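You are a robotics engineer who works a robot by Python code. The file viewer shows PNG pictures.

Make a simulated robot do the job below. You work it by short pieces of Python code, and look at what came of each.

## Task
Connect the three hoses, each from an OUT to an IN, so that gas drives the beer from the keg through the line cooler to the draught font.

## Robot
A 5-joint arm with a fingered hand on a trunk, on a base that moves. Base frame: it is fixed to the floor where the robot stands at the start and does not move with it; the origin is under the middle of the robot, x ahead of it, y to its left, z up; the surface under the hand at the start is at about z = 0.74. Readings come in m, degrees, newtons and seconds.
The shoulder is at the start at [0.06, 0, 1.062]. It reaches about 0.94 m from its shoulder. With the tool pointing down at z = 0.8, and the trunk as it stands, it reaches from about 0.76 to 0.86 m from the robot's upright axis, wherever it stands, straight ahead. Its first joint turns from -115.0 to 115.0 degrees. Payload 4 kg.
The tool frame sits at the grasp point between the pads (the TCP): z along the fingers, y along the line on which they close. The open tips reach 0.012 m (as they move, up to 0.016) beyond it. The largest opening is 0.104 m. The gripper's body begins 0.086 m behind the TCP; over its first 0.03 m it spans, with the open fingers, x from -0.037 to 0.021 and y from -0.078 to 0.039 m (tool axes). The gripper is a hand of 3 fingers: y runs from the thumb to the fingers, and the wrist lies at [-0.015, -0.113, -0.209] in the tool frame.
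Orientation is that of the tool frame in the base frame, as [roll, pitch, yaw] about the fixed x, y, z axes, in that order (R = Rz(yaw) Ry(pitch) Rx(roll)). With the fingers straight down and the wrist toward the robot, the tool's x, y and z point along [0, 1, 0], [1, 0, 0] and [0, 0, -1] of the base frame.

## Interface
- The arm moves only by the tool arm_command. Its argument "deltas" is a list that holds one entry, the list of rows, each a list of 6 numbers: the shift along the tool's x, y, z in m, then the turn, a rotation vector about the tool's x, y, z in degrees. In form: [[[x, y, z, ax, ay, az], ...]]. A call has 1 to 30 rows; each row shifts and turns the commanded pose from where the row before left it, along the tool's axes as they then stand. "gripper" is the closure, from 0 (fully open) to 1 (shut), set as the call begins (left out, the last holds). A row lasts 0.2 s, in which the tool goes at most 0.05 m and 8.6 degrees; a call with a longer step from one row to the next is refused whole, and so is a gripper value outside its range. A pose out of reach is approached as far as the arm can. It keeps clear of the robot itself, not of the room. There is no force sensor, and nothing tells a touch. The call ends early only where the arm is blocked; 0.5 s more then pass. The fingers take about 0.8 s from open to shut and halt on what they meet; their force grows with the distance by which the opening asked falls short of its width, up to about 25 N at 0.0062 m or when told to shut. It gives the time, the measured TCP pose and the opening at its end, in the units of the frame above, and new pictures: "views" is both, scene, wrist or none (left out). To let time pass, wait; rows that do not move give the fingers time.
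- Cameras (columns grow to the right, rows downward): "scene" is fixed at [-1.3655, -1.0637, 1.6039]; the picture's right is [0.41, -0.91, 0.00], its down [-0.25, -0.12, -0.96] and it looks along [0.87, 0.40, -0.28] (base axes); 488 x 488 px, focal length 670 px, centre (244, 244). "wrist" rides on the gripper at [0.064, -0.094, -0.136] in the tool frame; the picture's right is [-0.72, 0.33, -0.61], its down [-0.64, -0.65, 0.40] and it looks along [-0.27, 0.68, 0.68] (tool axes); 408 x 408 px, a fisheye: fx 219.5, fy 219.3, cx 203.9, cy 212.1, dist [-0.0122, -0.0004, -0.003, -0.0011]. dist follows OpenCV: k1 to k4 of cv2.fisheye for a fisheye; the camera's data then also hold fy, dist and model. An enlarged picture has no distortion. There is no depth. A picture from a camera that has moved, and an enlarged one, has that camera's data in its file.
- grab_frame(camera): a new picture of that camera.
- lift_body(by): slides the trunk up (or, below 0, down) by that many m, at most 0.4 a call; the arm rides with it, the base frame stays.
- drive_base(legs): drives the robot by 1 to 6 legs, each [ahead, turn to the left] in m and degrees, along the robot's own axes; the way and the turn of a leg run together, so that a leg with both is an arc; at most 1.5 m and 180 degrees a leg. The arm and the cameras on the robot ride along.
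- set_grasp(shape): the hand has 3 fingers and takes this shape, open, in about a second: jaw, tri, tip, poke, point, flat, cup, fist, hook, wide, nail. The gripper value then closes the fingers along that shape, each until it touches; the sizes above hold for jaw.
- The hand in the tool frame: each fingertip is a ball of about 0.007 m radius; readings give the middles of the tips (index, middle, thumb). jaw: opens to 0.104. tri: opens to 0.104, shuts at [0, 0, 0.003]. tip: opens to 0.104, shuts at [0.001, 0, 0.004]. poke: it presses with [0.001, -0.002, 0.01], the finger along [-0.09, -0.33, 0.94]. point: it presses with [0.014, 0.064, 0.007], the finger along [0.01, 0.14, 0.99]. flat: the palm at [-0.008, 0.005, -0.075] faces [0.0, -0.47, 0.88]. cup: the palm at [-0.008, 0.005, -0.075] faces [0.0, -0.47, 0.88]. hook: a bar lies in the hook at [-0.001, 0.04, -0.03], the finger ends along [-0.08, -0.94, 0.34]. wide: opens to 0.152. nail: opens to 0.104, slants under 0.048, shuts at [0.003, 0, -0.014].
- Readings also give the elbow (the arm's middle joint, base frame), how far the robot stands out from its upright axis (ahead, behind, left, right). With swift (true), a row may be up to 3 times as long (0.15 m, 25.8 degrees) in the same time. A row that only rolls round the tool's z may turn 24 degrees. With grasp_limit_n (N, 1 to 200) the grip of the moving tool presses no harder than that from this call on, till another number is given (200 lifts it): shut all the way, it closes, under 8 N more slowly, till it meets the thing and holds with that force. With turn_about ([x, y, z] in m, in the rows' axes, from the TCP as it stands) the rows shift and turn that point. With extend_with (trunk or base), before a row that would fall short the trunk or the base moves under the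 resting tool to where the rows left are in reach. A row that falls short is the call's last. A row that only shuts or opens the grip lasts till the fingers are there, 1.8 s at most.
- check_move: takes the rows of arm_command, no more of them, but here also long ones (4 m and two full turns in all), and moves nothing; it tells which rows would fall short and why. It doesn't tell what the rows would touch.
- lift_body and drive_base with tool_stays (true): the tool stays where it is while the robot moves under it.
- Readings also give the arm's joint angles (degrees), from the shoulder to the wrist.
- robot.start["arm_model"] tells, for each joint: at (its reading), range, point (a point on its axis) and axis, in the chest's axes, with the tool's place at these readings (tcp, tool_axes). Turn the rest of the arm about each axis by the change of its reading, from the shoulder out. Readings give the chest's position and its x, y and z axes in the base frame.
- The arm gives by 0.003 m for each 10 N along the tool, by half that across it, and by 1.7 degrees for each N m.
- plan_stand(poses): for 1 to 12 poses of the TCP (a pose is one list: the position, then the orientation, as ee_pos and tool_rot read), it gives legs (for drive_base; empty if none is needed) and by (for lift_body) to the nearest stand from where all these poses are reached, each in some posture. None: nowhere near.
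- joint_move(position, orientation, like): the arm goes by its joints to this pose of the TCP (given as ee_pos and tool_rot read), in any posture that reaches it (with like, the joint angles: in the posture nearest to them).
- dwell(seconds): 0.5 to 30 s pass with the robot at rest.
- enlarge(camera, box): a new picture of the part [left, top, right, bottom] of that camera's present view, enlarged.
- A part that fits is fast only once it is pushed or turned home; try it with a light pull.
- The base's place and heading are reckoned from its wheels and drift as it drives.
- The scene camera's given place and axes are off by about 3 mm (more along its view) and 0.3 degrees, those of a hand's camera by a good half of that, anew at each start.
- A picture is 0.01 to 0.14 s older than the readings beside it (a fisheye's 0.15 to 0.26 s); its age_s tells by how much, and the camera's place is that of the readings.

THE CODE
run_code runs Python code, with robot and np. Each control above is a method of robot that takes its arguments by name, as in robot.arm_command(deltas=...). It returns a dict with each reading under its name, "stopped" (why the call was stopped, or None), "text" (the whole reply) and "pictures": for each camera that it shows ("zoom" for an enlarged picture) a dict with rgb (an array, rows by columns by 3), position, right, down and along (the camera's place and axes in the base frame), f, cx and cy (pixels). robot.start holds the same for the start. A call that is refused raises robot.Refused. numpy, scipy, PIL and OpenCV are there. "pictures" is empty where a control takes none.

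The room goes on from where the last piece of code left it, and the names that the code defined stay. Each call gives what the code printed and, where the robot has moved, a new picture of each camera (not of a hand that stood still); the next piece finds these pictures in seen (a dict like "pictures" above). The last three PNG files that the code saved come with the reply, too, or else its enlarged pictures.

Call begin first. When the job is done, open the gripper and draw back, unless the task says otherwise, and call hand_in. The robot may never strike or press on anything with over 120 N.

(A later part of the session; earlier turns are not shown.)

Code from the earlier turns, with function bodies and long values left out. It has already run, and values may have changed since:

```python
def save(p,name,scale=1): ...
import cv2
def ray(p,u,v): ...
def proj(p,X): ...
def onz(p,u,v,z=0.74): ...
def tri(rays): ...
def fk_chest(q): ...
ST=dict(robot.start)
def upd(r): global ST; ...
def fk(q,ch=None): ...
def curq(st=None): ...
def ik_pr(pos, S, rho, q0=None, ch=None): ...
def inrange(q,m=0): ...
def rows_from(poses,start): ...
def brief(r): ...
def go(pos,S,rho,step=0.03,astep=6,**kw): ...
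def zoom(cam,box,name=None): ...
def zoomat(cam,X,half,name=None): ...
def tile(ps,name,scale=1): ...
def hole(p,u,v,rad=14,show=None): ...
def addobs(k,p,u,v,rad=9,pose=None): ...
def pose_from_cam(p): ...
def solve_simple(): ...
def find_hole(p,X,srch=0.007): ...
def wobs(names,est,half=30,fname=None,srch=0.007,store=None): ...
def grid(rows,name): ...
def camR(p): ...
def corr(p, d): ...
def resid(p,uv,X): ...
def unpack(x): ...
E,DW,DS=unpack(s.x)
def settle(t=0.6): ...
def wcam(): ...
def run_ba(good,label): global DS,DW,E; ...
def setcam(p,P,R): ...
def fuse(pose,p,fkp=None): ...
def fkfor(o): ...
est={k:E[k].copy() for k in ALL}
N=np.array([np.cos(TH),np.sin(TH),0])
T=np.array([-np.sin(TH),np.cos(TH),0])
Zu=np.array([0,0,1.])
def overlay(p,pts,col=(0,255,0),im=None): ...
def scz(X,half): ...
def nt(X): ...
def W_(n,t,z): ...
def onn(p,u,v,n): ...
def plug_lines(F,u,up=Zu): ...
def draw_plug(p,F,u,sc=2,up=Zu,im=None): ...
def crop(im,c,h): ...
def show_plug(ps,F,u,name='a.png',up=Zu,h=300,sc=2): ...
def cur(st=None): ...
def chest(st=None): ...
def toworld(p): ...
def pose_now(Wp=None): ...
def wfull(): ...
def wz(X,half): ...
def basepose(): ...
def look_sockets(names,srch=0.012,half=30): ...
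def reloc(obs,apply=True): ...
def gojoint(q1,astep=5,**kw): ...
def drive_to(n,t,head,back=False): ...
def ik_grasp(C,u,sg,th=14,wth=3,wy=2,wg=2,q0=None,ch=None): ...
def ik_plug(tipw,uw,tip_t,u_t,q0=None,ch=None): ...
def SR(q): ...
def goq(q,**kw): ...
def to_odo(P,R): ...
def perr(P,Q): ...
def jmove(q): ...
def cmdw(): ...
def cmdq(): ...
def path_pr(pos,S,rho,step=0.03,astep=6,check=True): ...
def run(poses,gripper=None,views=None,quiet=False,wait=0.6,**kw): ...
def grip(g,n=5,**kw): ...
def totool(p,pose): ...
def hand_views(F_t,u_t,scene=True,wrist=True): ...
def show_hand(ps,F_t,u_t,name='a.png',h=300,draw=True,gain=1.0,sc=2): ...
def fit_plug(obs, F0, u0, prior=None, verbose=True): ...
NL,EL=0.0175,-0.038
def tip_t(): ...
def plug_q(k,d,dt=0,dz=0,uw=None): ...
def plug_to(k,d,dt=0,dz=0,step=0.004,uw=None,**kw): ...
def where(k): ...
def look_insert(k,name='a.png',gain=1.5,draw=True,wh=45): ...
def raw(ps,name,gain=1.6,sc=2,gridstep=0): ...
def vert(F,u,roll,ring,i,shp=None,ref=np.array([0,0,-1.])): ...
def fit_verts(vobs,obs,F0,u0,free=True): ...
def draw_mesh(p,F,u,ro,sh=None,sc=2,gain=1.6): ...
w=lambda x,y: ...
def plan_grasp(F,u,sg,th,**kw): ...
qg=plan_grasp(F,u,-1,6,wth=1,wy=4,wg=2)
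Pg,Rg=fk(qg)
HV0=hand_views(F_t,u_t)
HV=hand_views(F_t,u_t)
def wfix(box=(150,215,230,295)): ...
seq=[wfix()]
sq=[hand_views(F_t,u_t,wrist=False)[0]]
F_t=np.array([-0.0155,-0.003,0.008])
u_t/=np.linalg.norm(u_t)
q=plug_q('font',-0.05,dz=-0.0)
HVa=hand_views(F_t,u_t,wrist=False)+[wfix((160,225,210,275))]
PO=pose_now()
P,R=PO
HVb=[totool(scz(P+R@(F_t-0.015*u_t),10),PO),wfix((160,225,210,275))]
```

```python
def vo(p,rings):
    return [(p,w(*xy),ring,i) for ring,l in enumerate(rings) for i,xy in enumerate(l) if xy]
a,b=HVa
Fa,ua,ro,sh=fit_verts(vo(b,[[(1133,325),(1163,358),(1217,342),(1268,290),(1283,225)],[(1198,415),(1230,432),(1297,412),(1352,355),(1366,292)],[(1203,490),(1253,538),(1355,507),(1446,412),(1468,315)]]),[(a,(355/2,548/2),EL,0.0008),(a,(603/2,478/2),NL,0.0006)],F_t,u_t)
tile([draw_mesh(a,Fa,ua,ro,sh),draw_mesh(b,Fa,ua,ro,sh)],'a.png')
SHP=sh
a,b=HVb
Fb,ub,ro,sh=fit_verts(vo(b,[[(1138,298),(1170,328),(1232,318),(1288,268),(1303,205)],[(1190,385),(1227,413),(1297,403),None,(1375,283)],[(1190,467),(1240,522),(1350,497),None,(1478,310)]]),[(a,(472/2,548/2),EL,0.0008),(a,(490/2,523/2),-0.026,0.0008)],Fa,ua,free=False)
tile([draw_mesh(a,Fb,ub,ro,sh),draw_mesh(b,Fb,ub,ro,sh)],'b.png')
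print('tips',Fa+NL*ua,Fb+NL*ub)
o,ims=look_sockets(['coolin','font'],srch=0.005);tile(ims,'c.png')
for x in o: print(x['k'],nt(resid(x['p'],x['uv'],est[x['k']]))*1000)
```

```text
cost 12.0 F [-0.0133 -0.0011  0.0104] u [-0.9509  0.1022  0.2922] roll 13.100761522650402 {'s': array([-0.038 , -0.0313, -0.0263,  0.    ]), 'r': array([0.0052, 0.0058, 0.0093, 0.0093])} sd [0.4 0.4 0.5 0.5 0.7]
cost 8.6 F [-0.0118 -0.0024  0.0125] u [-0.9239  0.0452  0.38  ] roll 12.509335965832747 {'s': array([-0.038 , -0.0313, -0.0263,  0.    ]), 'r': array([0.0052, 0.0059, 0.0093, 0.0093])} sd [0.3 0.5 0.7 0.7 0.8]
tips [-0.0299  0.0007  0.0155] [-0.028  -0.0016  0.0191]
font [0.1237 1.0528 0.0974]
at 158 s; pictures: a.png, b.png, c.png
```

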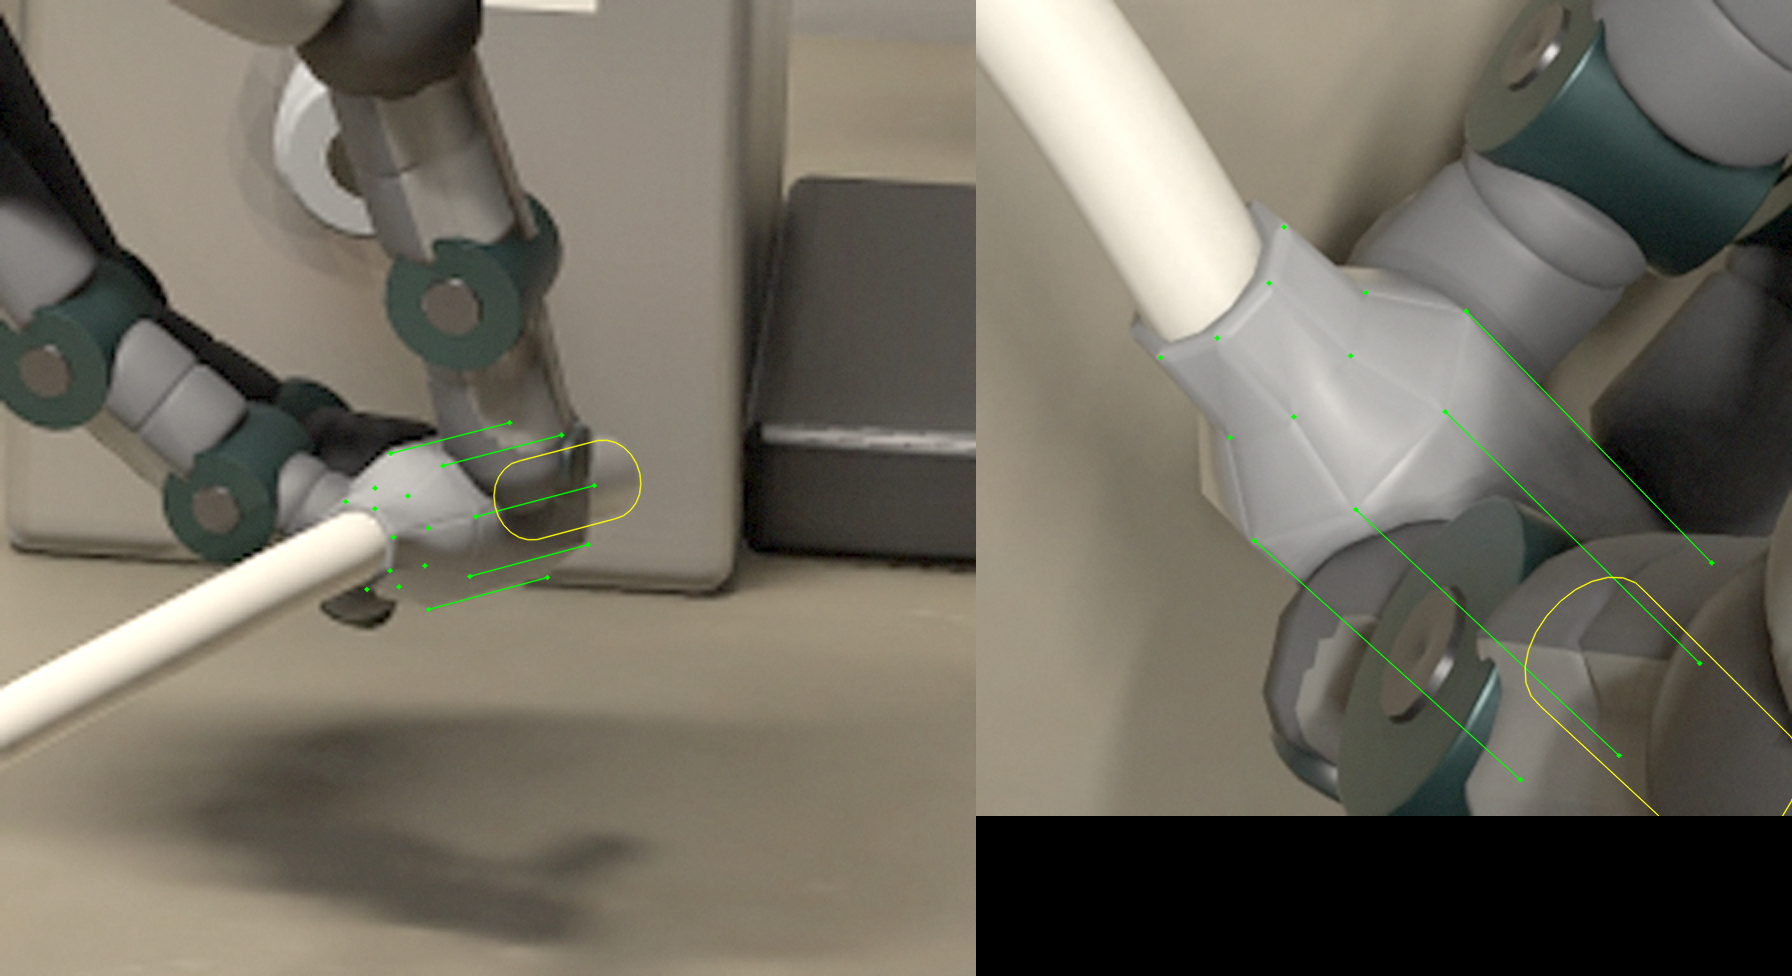

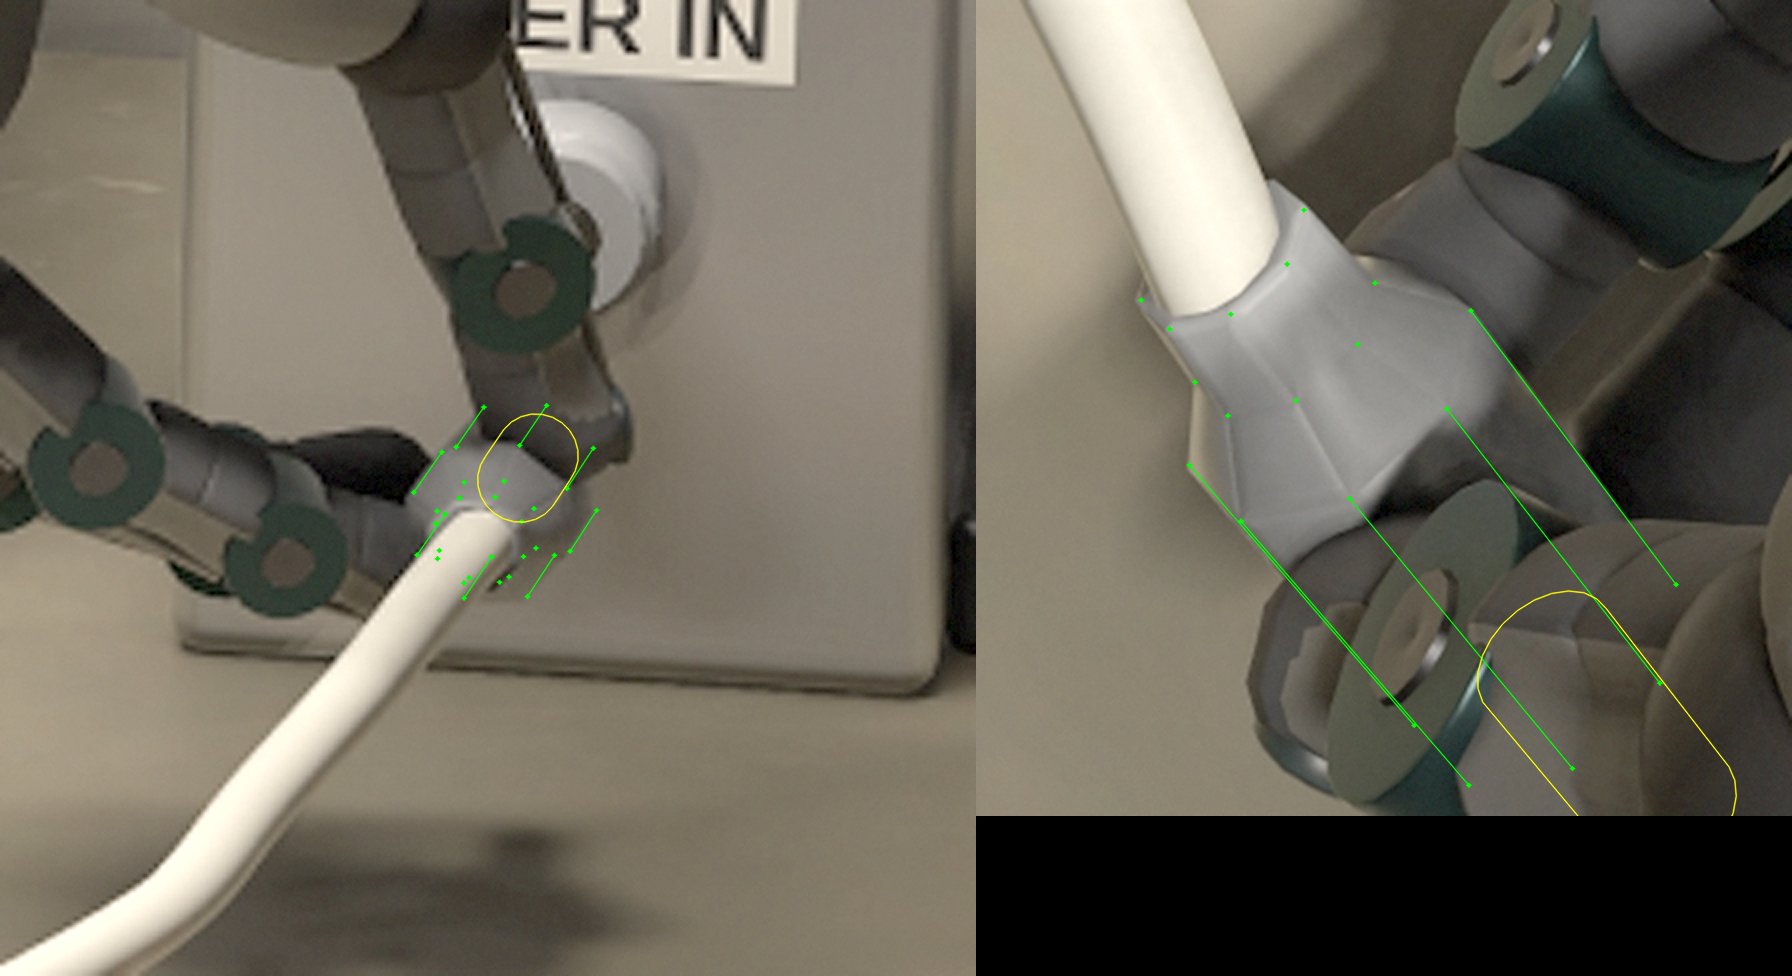

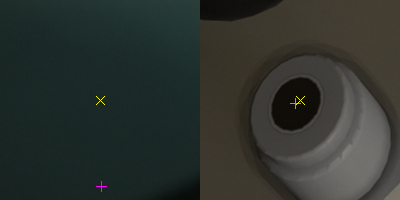

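```python
F_t,u_t=Fb,ub;RO=ro
plug_to('font',-0.004,dt=-0.0012,step=0.008,wait=0.5)
def look2(name='a.png'):
    PO=pose_now();P,R=PO
    a,b=totool(scz(P+R@(F_t-0.015*u_t),10),PO),wfix((160,225,210,275))
    tile([draw_mesh(a,F_t,u_t,RO),draw_mesh(b,F_t,u_t,RO)],name);return a,b
a,b=look2()
```

```text
t 160.3 ntz [ 0.7557 -0.5408  0.8015] open 0.0087 q [ -26.5   49.8   85.9   24.6 -111.2] cz 1.0612 err ntz mm [ 0.4 -0.8 -0.7] deg [-0.06 -0.12  0.07]
  tip-socket ntz mm [-3.6 -1.9 -0.7] dir yaw,pitch [0.1 0.1]
at 161 s; pictures: scene, wrist, a.png
```

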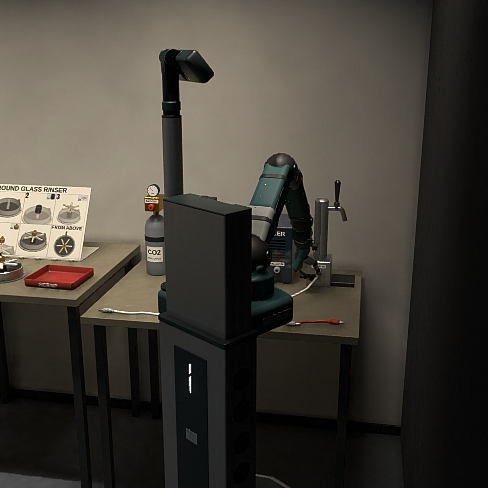

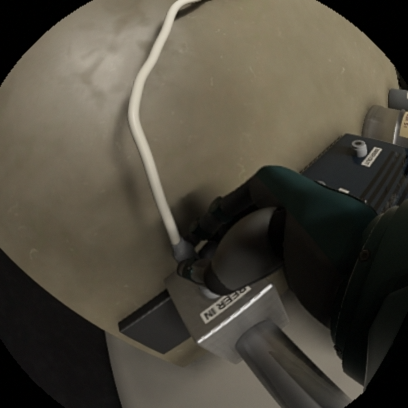

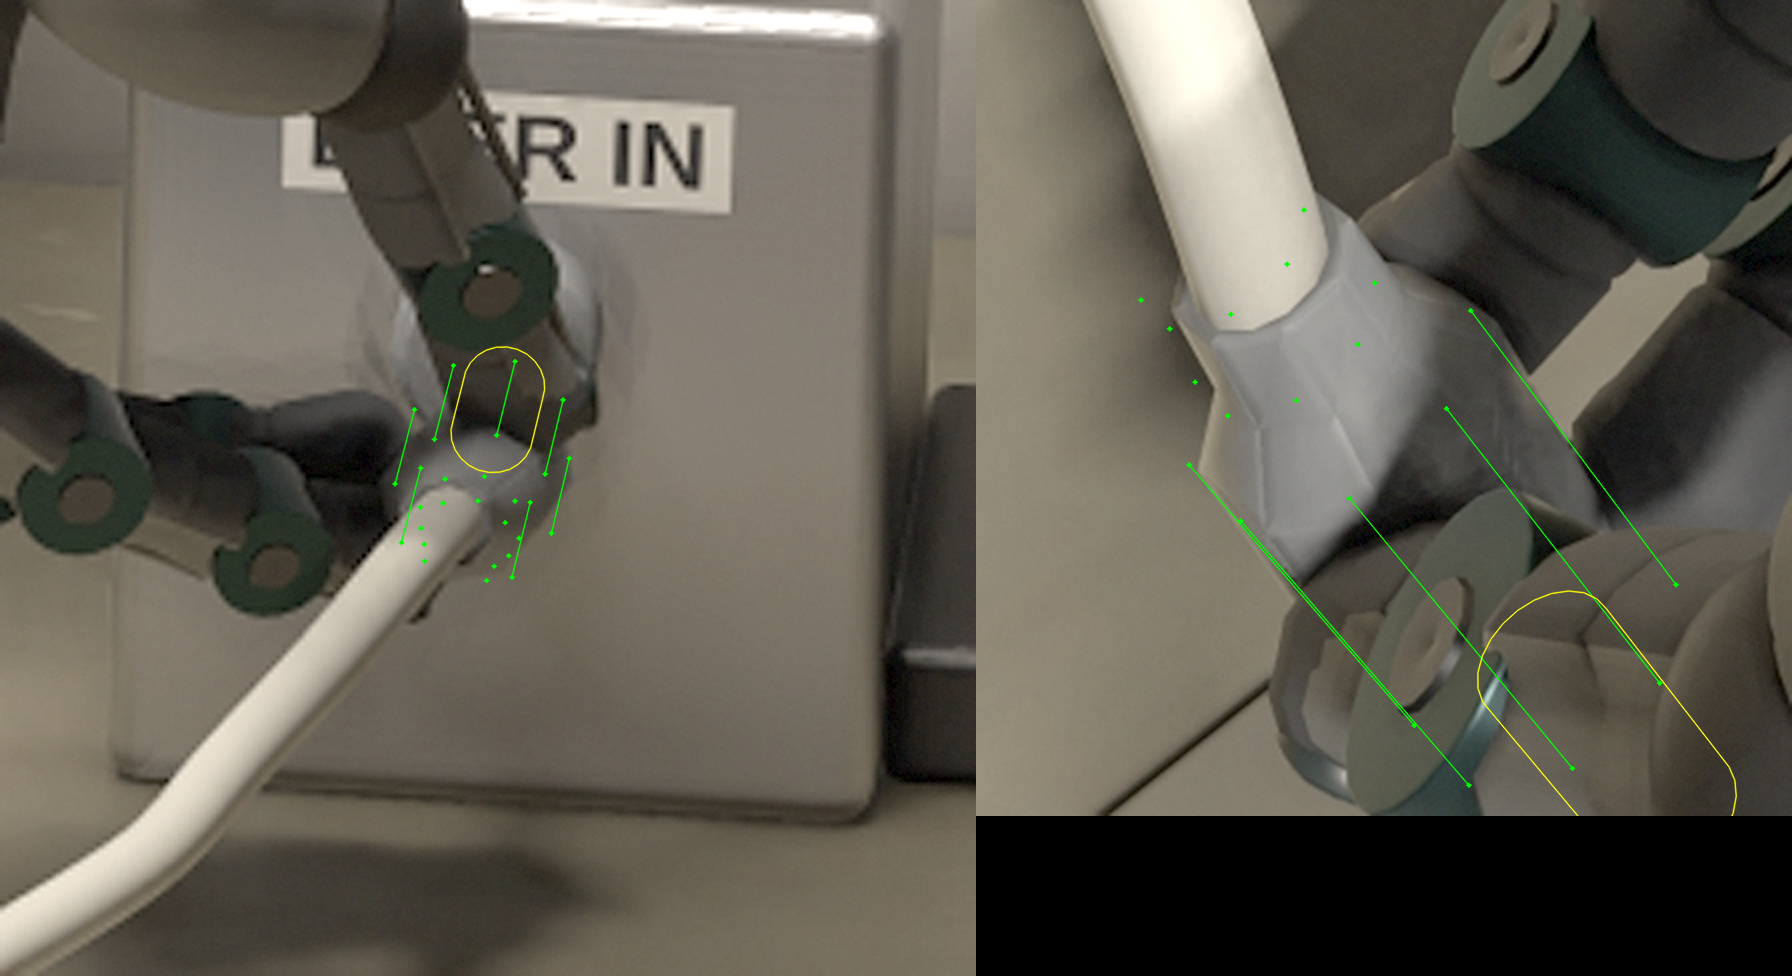

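```python
plug_to('font',-0.010,dt=-0.0012,step=0.008,wait=0.5,gripper=1.0,grasp_limit_n=7)
print(ST['opening'],ST['fingertips'])
a0,b0=look2('a.png')
settle(1.5);print(ST['opening'],ST['fingertips'])
a,b=look2('b.png')
```

```text
t 162.7 ntz [ 0.7495 -0.5409  0.8022] open 0.0119 q [ -26.4   49.    87.5   23.9 -111.3] cz 1.0612 err ntz mm [-0.2 -1.  -0.4] deg [-0.03 -0.07  0.05]
  tip-socket ntz mm [-10.2  -2.2  -0.4] dir yaw,pitch [0.  0.1]
0.0119 [[0.006, 0.009, 0.0032], [-0.0103, 0.0129, 0.0034], [0.0019, -0.0179, 0.0029]]
0.0109 [[0.0071, 0.0113, 0.005], [-0.0103, 0.0129, 0.0034], [0.0003, -0.0172, 0.0032]]
at 166 s; pictures: scene, wrist, a.png, b.png
```

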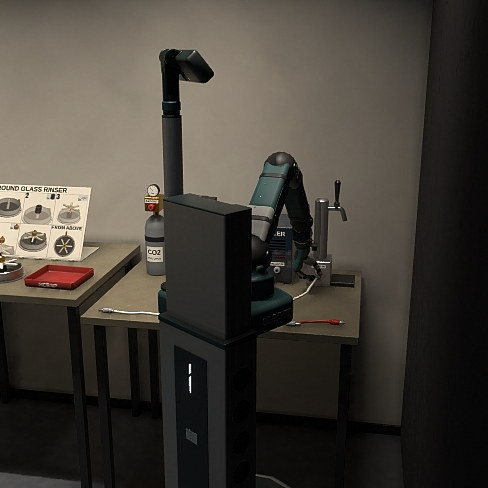

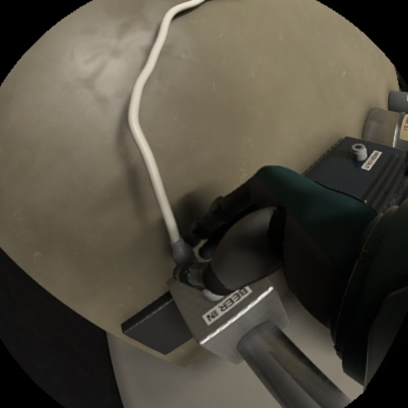

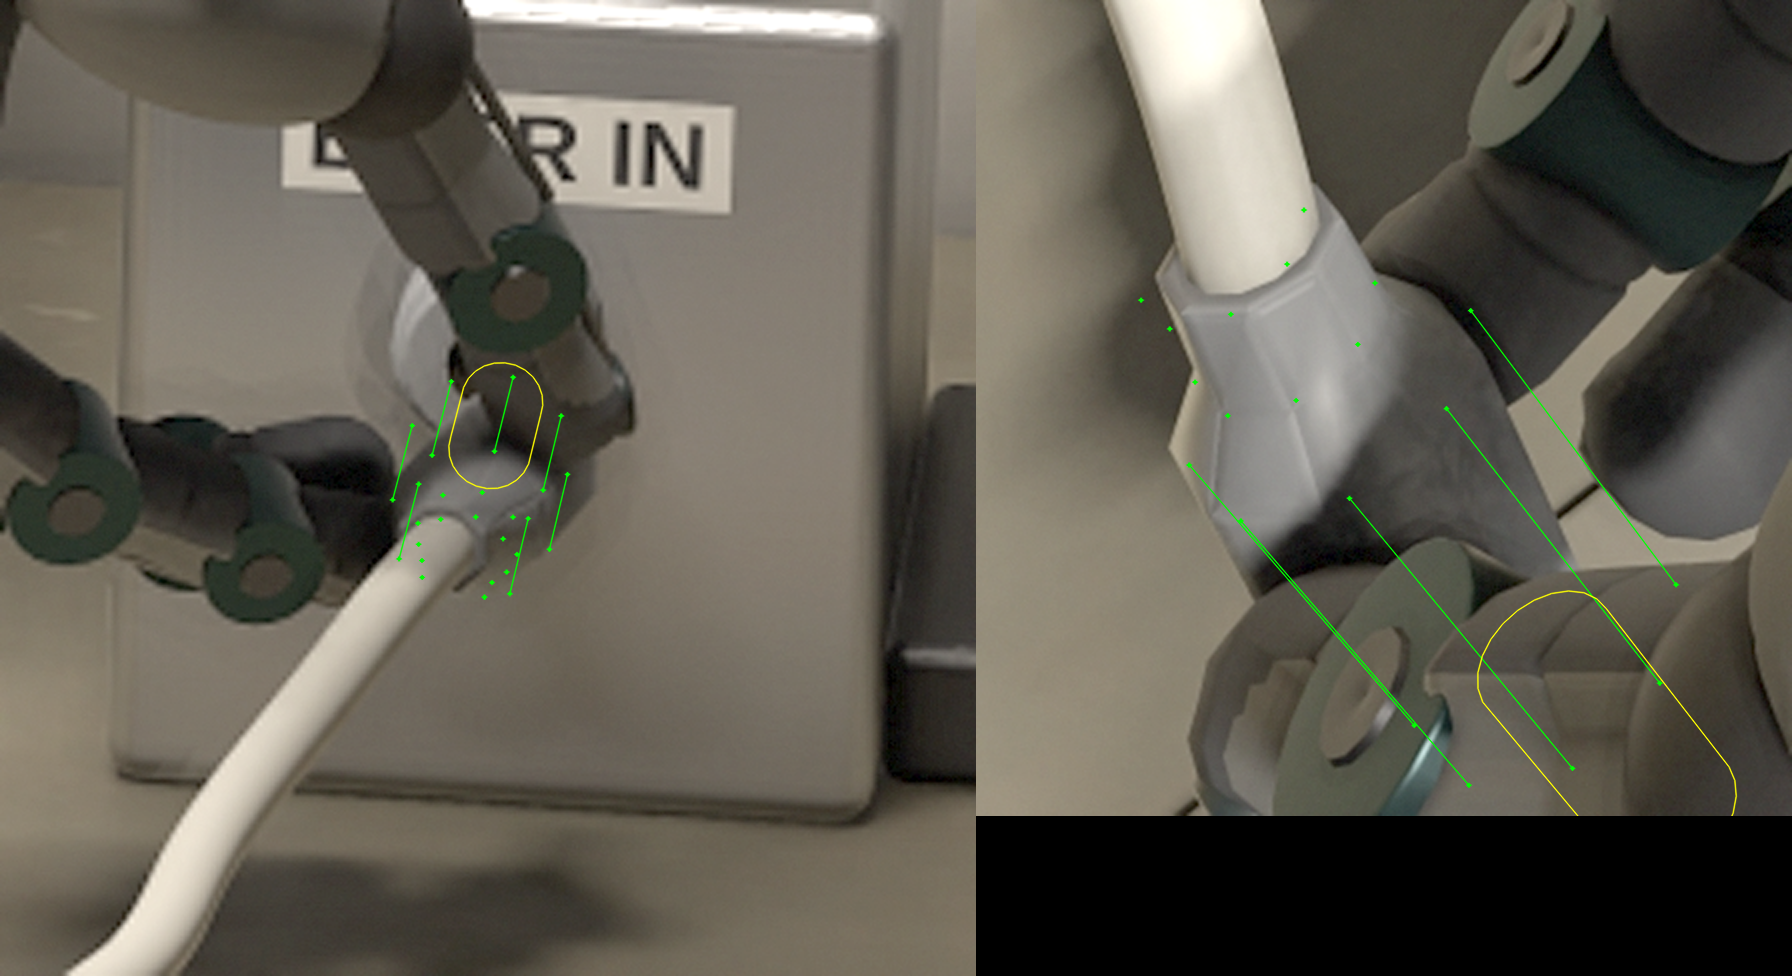

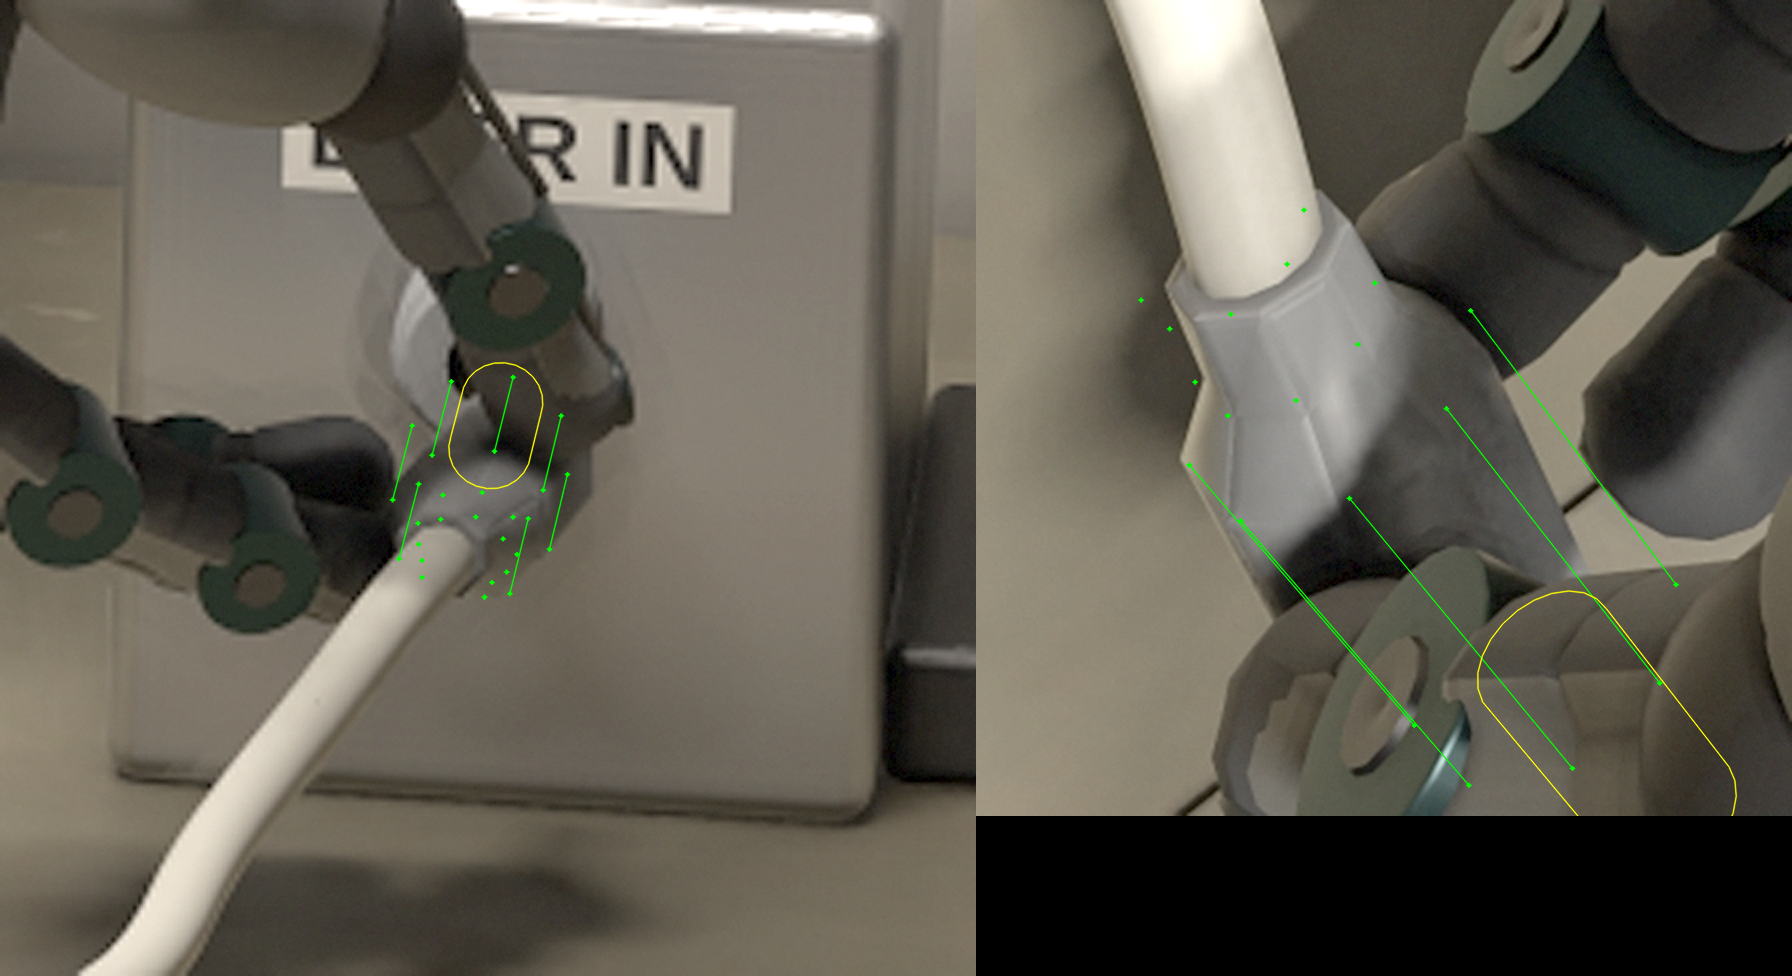

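```python
Fb,ub,ro,sh=fit_verts(vo(b,[[(1166,288),(1195,320),(1263,318),(1325,278),(1343,217)],[(1205,380),(1235,418),(1308,412),None,(1400,288)],[(1182,458),(1228,525),None,None,(1490,350)]]),[(a,(443/2,562/2),EL,0.0008)],F_t,u_t,free=False)
tile([draw_mesh(a,Fb,ub,ro,sh),draw_mesh(b,Fb,ub,ro,sh)],'b.png')
def contacts(F,u):
    for n,f in zip(('index','middle','thumb'),ST['fingertips']):
        d=np.array(f)-F;s=d@u;rr=d-s*u;print(n,'s',round(s*1000,1),'radial',round(np.linalg.norm(rr)*1000,1),np.round(rr*1000,1))
contacts(Fb,ub)
P,R=pose_now();print('world dir',nt(R@ub),'tip',nt(P+R@(Fb+NL*ub)-est['font'])*1000)
```

```text
cost 18.8 F [-0.011  -0.0051  0.0153] u [-0.8709 -0.0381  0.49  ] roll 12.516939057420984 {'s': array([-0.038 , -0.0313, -0.0263,  0.    ]), 'r': array([0.0052, 0.0059, 0.0093, 0.0093])} sd [0.4 0.6 0.9 0.7 0.8]
index s -21.5 radial 15.6 [-0.6 15.6  0.2]
middle s -7.2 radial 20.4 [-5.5 17.7 -8.4]
thumb s -15.4 radial 13.7 [ -2.  -12.7  -4.6]
world dir [ 0.9892 -0.1421 -0.0348] tip [-10.1193  -8.7065  -1.423 ]
at 168 s; pictures: b.png
```

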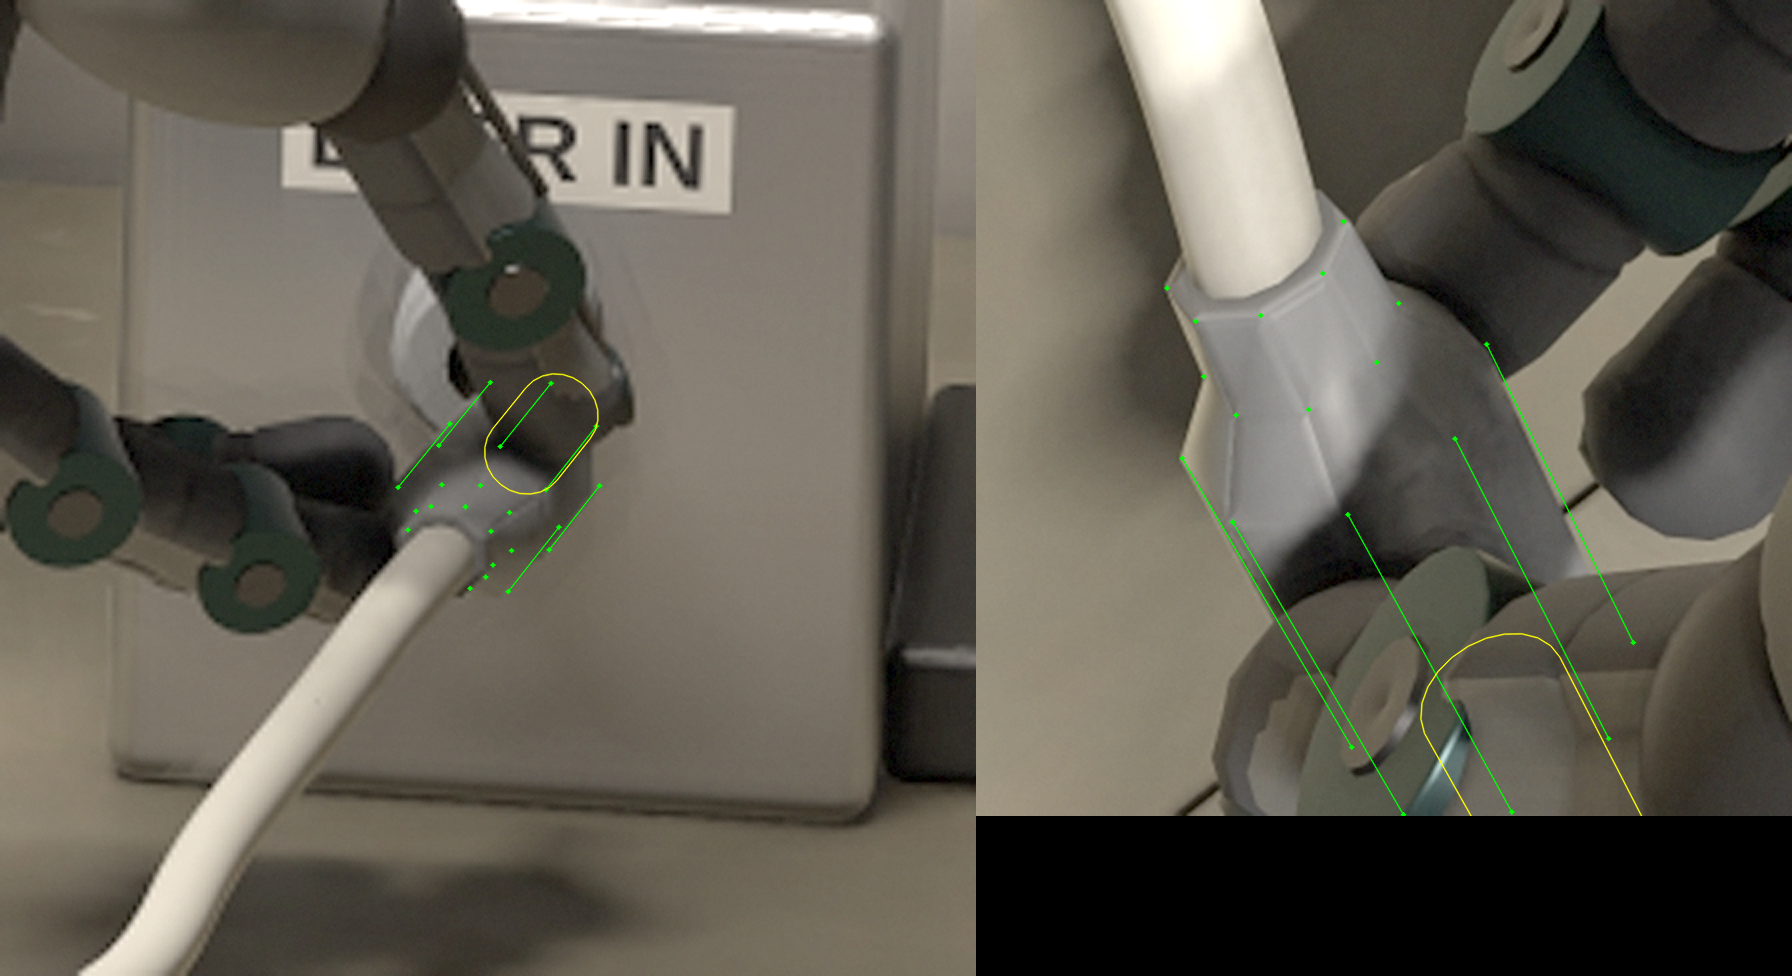

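```python
F_t,u_t,RO=Fb,ub,ro
def dirn(yaw,pitch=0):
    y,p=np.radians([yaw,pitch]);return (N*np.cos(y)+T*np.sin(y))*np.cos(p)+Zu*np.sin(p)
def look2(name='a.png',scene=True):
    PO=pose_now();P,R=PO
    b=wfix((160,225,210,275));a=totool(scz(P+R@(F_t-0.015*u_t),10),PO) if scene else None
    ims=[draw_mesh(b,F_t,u_t,RO)]+([crop(draw_mesh(a,F_t,u_t,RO),(488,488),408)[:,150:-150]] if scene else [])
    tile(ims,name);return a,b
w=lambda x,y:(x/2,y/2)
ws=lambda x,y:((x-816+150+80)/2,(y+80)/2)
plug_to('font',-0.004,dt=-0.0005,dz=0.0004,uw=dirn(-4),step=0.004,wait=0.5)
a,b=look2()
```

```text
t 170.3 ntz [ 0.754  -0.5361  0.8019] open 0.0001 q [ -26.9   48.7   89.    20.9 -115.1] cz 1.0612 err ntz mm [-0.6 -0.6 -1. ] deg [ 0.07  0.27 -0.14]
  tip-socket ntz mm [-4.6 -1.2 -0.8] dir yaw,pitch [-4.1 -0.3]
at 170 s; pictures: scene, wrist, a.png
```

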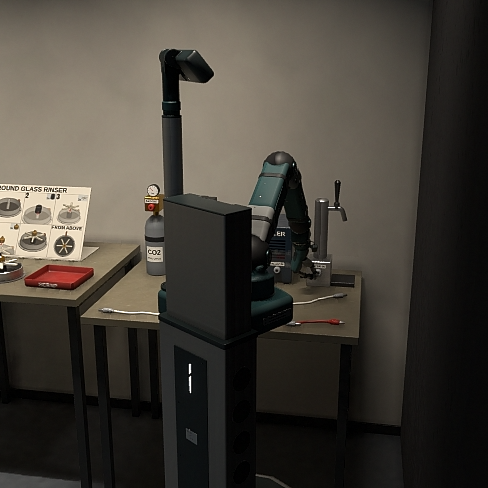

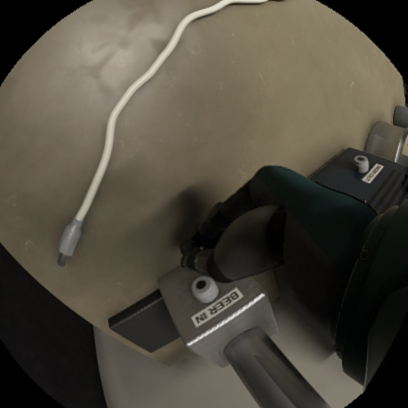

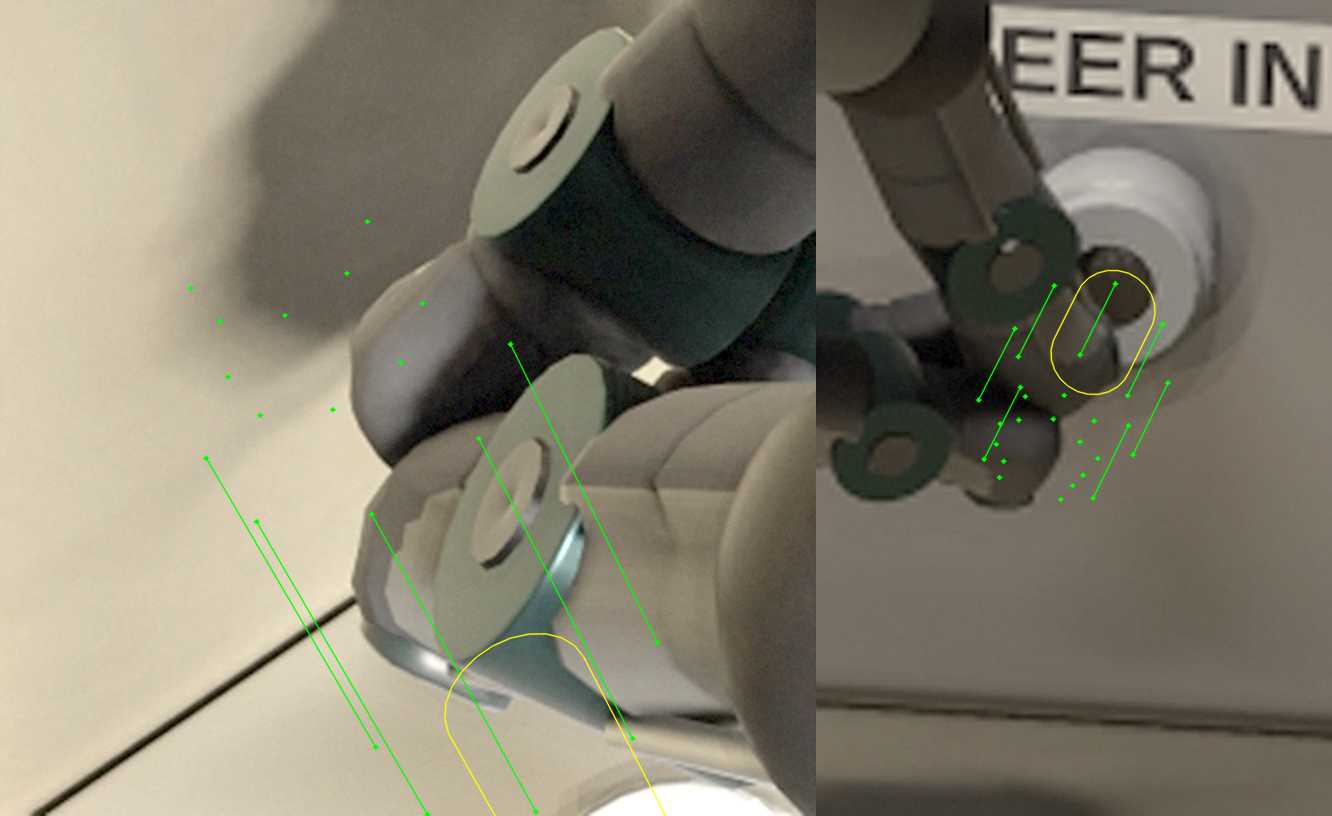

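```python
go(W_(0.66,-0.58,0.87),180,-108,step=0.02,gripper=0.85,grasp_limit_n=200)
ims=[]
for shp in ('jaw','tri','tip','nail'):
    if shp!='jaw': r=upd(robot.set_grasp(shape=shp))
    for g in ((0.84,) if shp!='nail' else (0.6,0.72,0.84)):
        print(shp,g);grip(g,n=5)
        P,R=pose_now();p=scz(P+R@np.array([0,0.005,-0.025]),18)
        x=p['rgb'].astype(float);im=np.clip(255*(x/np.percentile(x,99.5))**(1/1.6),0,255).astype(np.uint8)
        im=overlay(p,[P+R@np.array([0,y,z]) for y in (-0.02,0,0.02) for z in (-0.02,0,0.02)],(0,255,0),im)
        im=overlay(p,[P+R@np.array(f) for f in ST['fingertips']],(255,0,0),im)
        cv2.putText(im,f'{shp} {g}',(10,470),0,0.8,(255,255,0),2);ims.append(im)
grid([ims[:3],ims[3:]],'a.png')
```

```text
t 172.9 ntz [ 0.6585 -0.5802  0.8679] open 0.0165 q [ -21.    41.6   86.    52.3 -108.1] cz 1.0612 err ntz mm [-0.8  0.4 -1.8] deg [ 0.01 -0.03  0.14]
jaw 0.84
open 0.0173 [[0.0058, 0.0146, 0.0042], [-0.0113, 0.016, 0.0041], [-0.0001, -0.0163, 0.0036]] 
tri 0.84
open 0.0158 [[0.0094, 0.0156, 0.0047], [-0.0087, 0.0146, 0.0043], [-0.0001, -0.0157, 0.0031]] 
tip 0.84
open 0.0191 [[0.0008, 0.0145, 0.0028], [-0.0085, -0.0027, -0.0469], [-0.0001, -0.0155, 0.0028]] 
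nail 0.6
open 0.0417 [[0.0007, 0.0278, -0.0143], [-0.0093, -0.0031, -0.0465], [0.0009, -0.0291, -0.0155]] 
nail 0.72
open 0.0304 [[0.0021, 0.0217, -0.0143], [-0.0093, -0.0031, -0.0465], [0.0018, -0.0222, -0.0154]] 
nail 0.84
open 0.0168 [[0.0035, 0.0163, -0.0138], [-0.009, -0.0038, -0.0465], [0.0014, -0.0162, -0.015]]
at 191 s; pictures: scene, wrist, a.png
```

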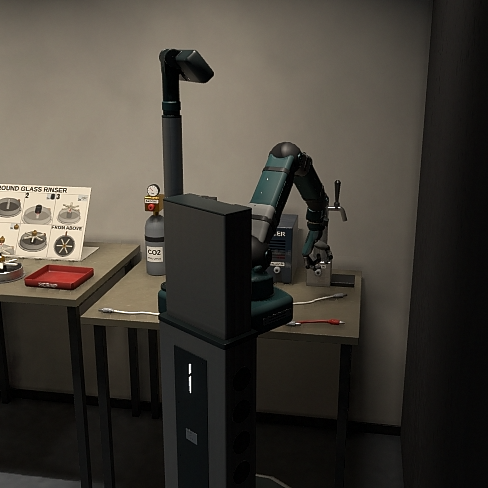

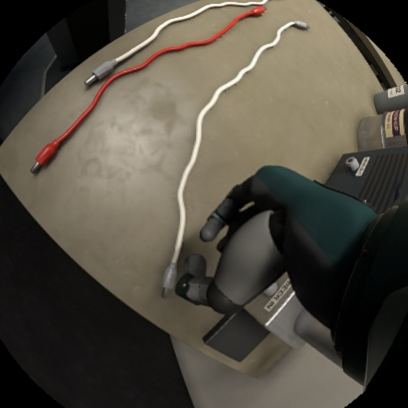

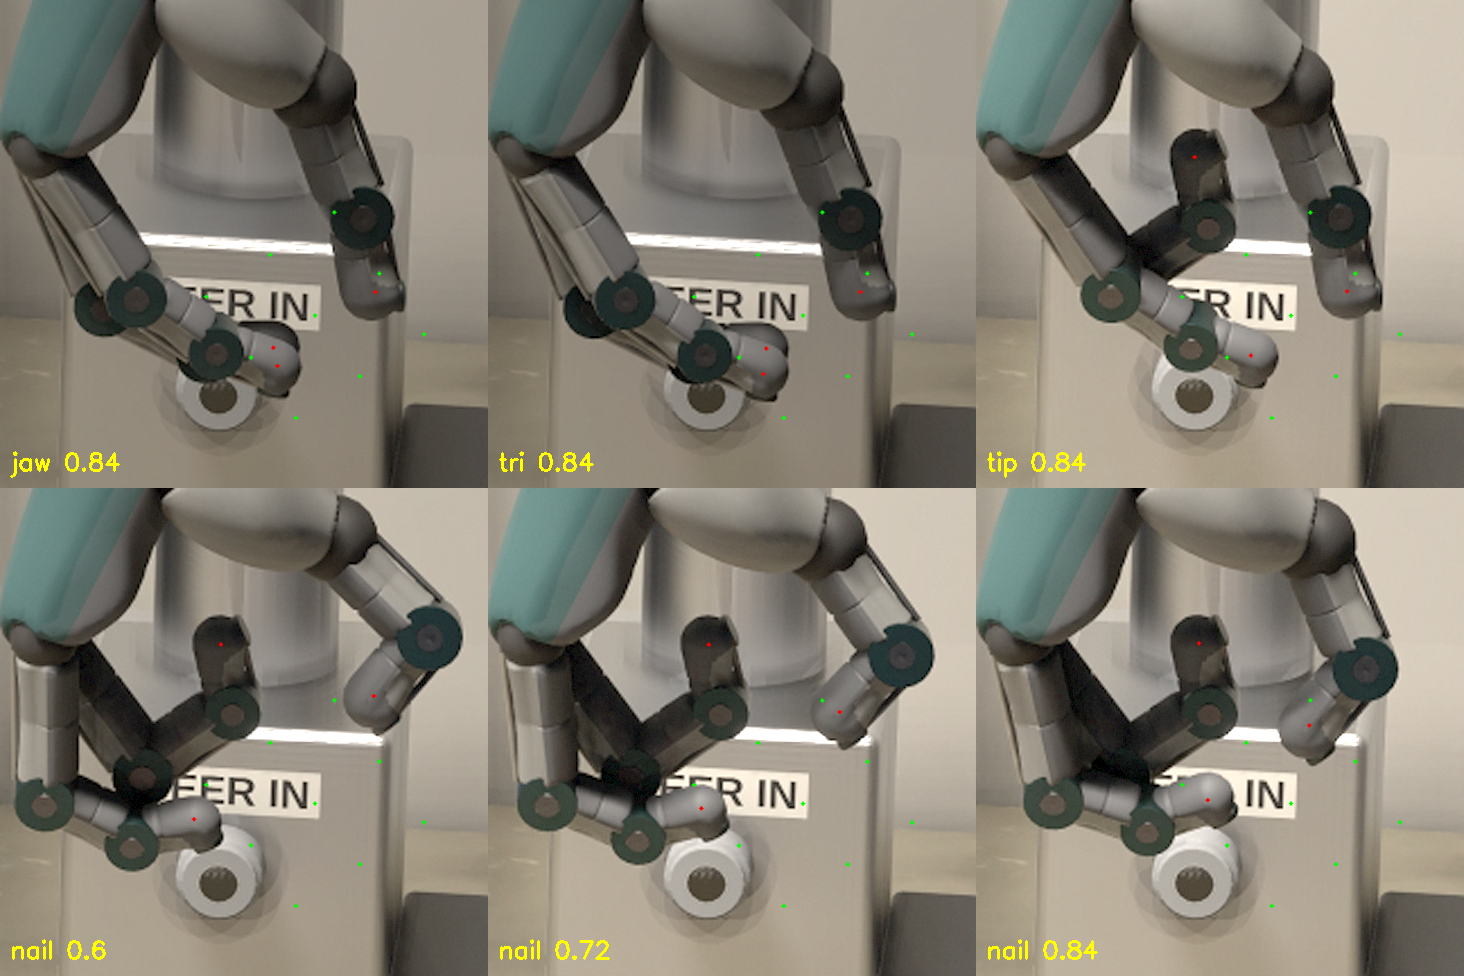

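```python
upd(robot.set_grasp(shape='tri'))
for g in (0.6,0.9,1.0,0.6): grip(g,n=4)
go(W_(0.66,-0.61,0.83),150,-45)
a=scz(W_(0.68,-0.645,0.75),16);b=wz(W_(0.68,-0.645,0.75),45);raw([a,b],'a.png',sc=1)
```

```text
open 0.0425 [[0.0094, 0.0281, 0.0037], [-0.0098, 0.0275, 0.0041], [0.0, -0.0291, 0.0029]] 
open 0.0106 [[0.0092, 0.0123, 0.004], [-0.0087, 0.0119, 0.0054], [0.0, -0.0128, 0.0025]] 
open 0.0003 [[0.0096, 0.0002, 0.003], [-0.0112, 0.0005, 0.0017], [0.0003, 0.0023, 0.0]] 
open 0.0407 [[0.009, 0.0272, 0.0041], [-0.0093, 0.0262, 0.0045], [-0.0001, -0.0289, 0.0032]] 
t 205.4 ntz [ 0.6613 -0.6084  0.8291] open 0.0407 q [-15.6  36.9 105.8   7.2 -44.8] cz 1.0612 err ntz mm [ 0.8  0.8 -1.1] deg [ 0.01 -0.15 -0.16]
at 205 s; pictures: scene, wrist, a.png
```

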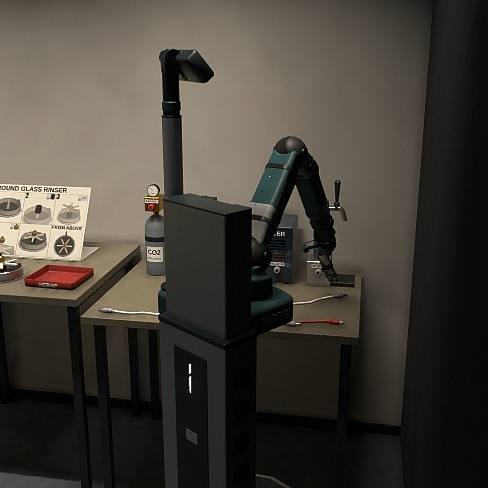

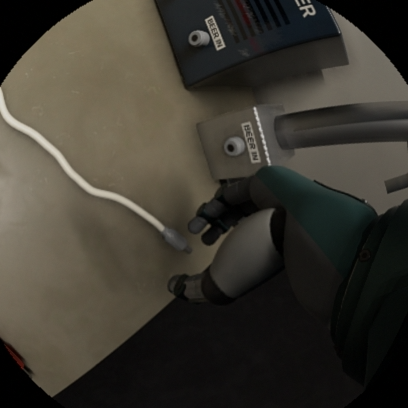

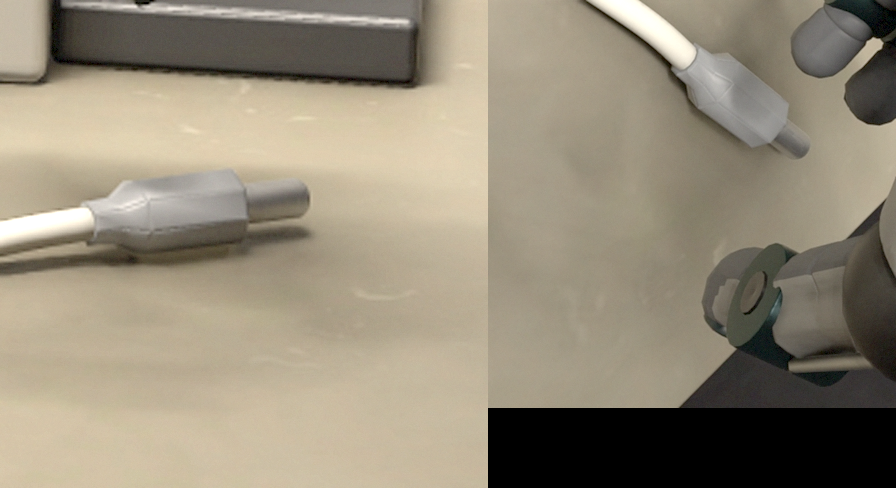

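```python
F,u=fit_plug([(a,(303,199),NL,.0005),(a,(90,223),EL,.0005),(b,(311,147),NL,.0004),(b,(198,60),EL,.0004)],W_(0.68,-0.645,0.75),dirn(-70),prior=lambda F,u:[u[2]/0.02])
ang=lambda u:round(float(np.degrees(np.arctan2(u@T,u@N))),1)
print(nt(F),ang(u))
TIPS=([0.0093,0.015,0.0042],[-0.009,0.015,0.0042],[0,-0.016,0.003])
GC=np.array([0,-0.0005,0.0036]);ZT=0.7408
def plan_grasp(F,u,sg,th,back=0.013,**kw):
    u=u*[1,1,0];u/=np.linalg.norm(u)
    C=F-u*back;C[2]=0.7485
    for _ in range(3):
        q,info=ik_grasp(C,u,sg,th,**kw);P,R=fk(q)
        C[2]+=ZT-(min((P+R@np.array(f))[2] for f in TIPS)-0.007)
    q,info=ik_grasp(C,u,sg,th,**kw);P,R=fk(q)
    print(q,{k:float(v) for k,v in info.items()},'TCP',nt(P),'ball z',[round(float((P+R@np.array(f))[2]),4) for f in TIPS])
    return q
for th in (0,10,20,30): plan_grasp(F,u,-1,th,wth=0.5,wy=4,wg=1)
c,Rc=chest();print('shoulder',nt(c+Rc@[0.06,0,0]))
```

```text
F [ 0.8387 -0.4571  0.749 ] u [ 0.6863 -0.7271 -0.0163] res mm [0.5 0.4 0.5 0.1] sd [0.5 0.2 0.4 0.6 0.5]
[ 0.7077 -0.6415  0.749 ] -60.3
[-12.9569  50.9411  95.4996   0.395   -9.1398] {'yawmis': 44.6, 'gamma': -4.2, 'theta': 0.9, 'ok': 1.0, 'e': 0.0} TCP [ 0.7021 -0.6301  0.7539] ball z [0.7478, 0.7494, 0.752]
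[-13.7758  50.3517  97.8719  -4.3896 -21.5165] {'yawmis': 34.2, 'gamma': -2.7, 'theta': 10.7, 'ok': 1.0, 'e': 0.0} TCP [ 0.702  -0.6295  0.7546] ball z [0.7478, 0.7518, 0.7525]
[-14.5839  49.815  101.3491 -11.5965 -33.7151] {'yawmis': 24.1, 'gamma': -1.6, 'theta': 20.4, 'ok': 1.0, 'e': 0.0} TCP [ 0.7017 -0.6289  0.7555] ball z [0.7478, 0.7544, 0.7531]
[-15.2954  49.784  105.3251 -20.93   -44.9167] {'yawmis': 15.4, 'gamma': -0.8, 'theta': 30.2, 'ok': 1.0, 'e': 0.0} TCP [ 0.7013 -0.6284  0.7563] ball z [0.7478, 0.7571, 0.754]
shoulder [ 0.1327 -0.4063  1.0612]
at 205 s; pictures: none, as the robot has not moved
```

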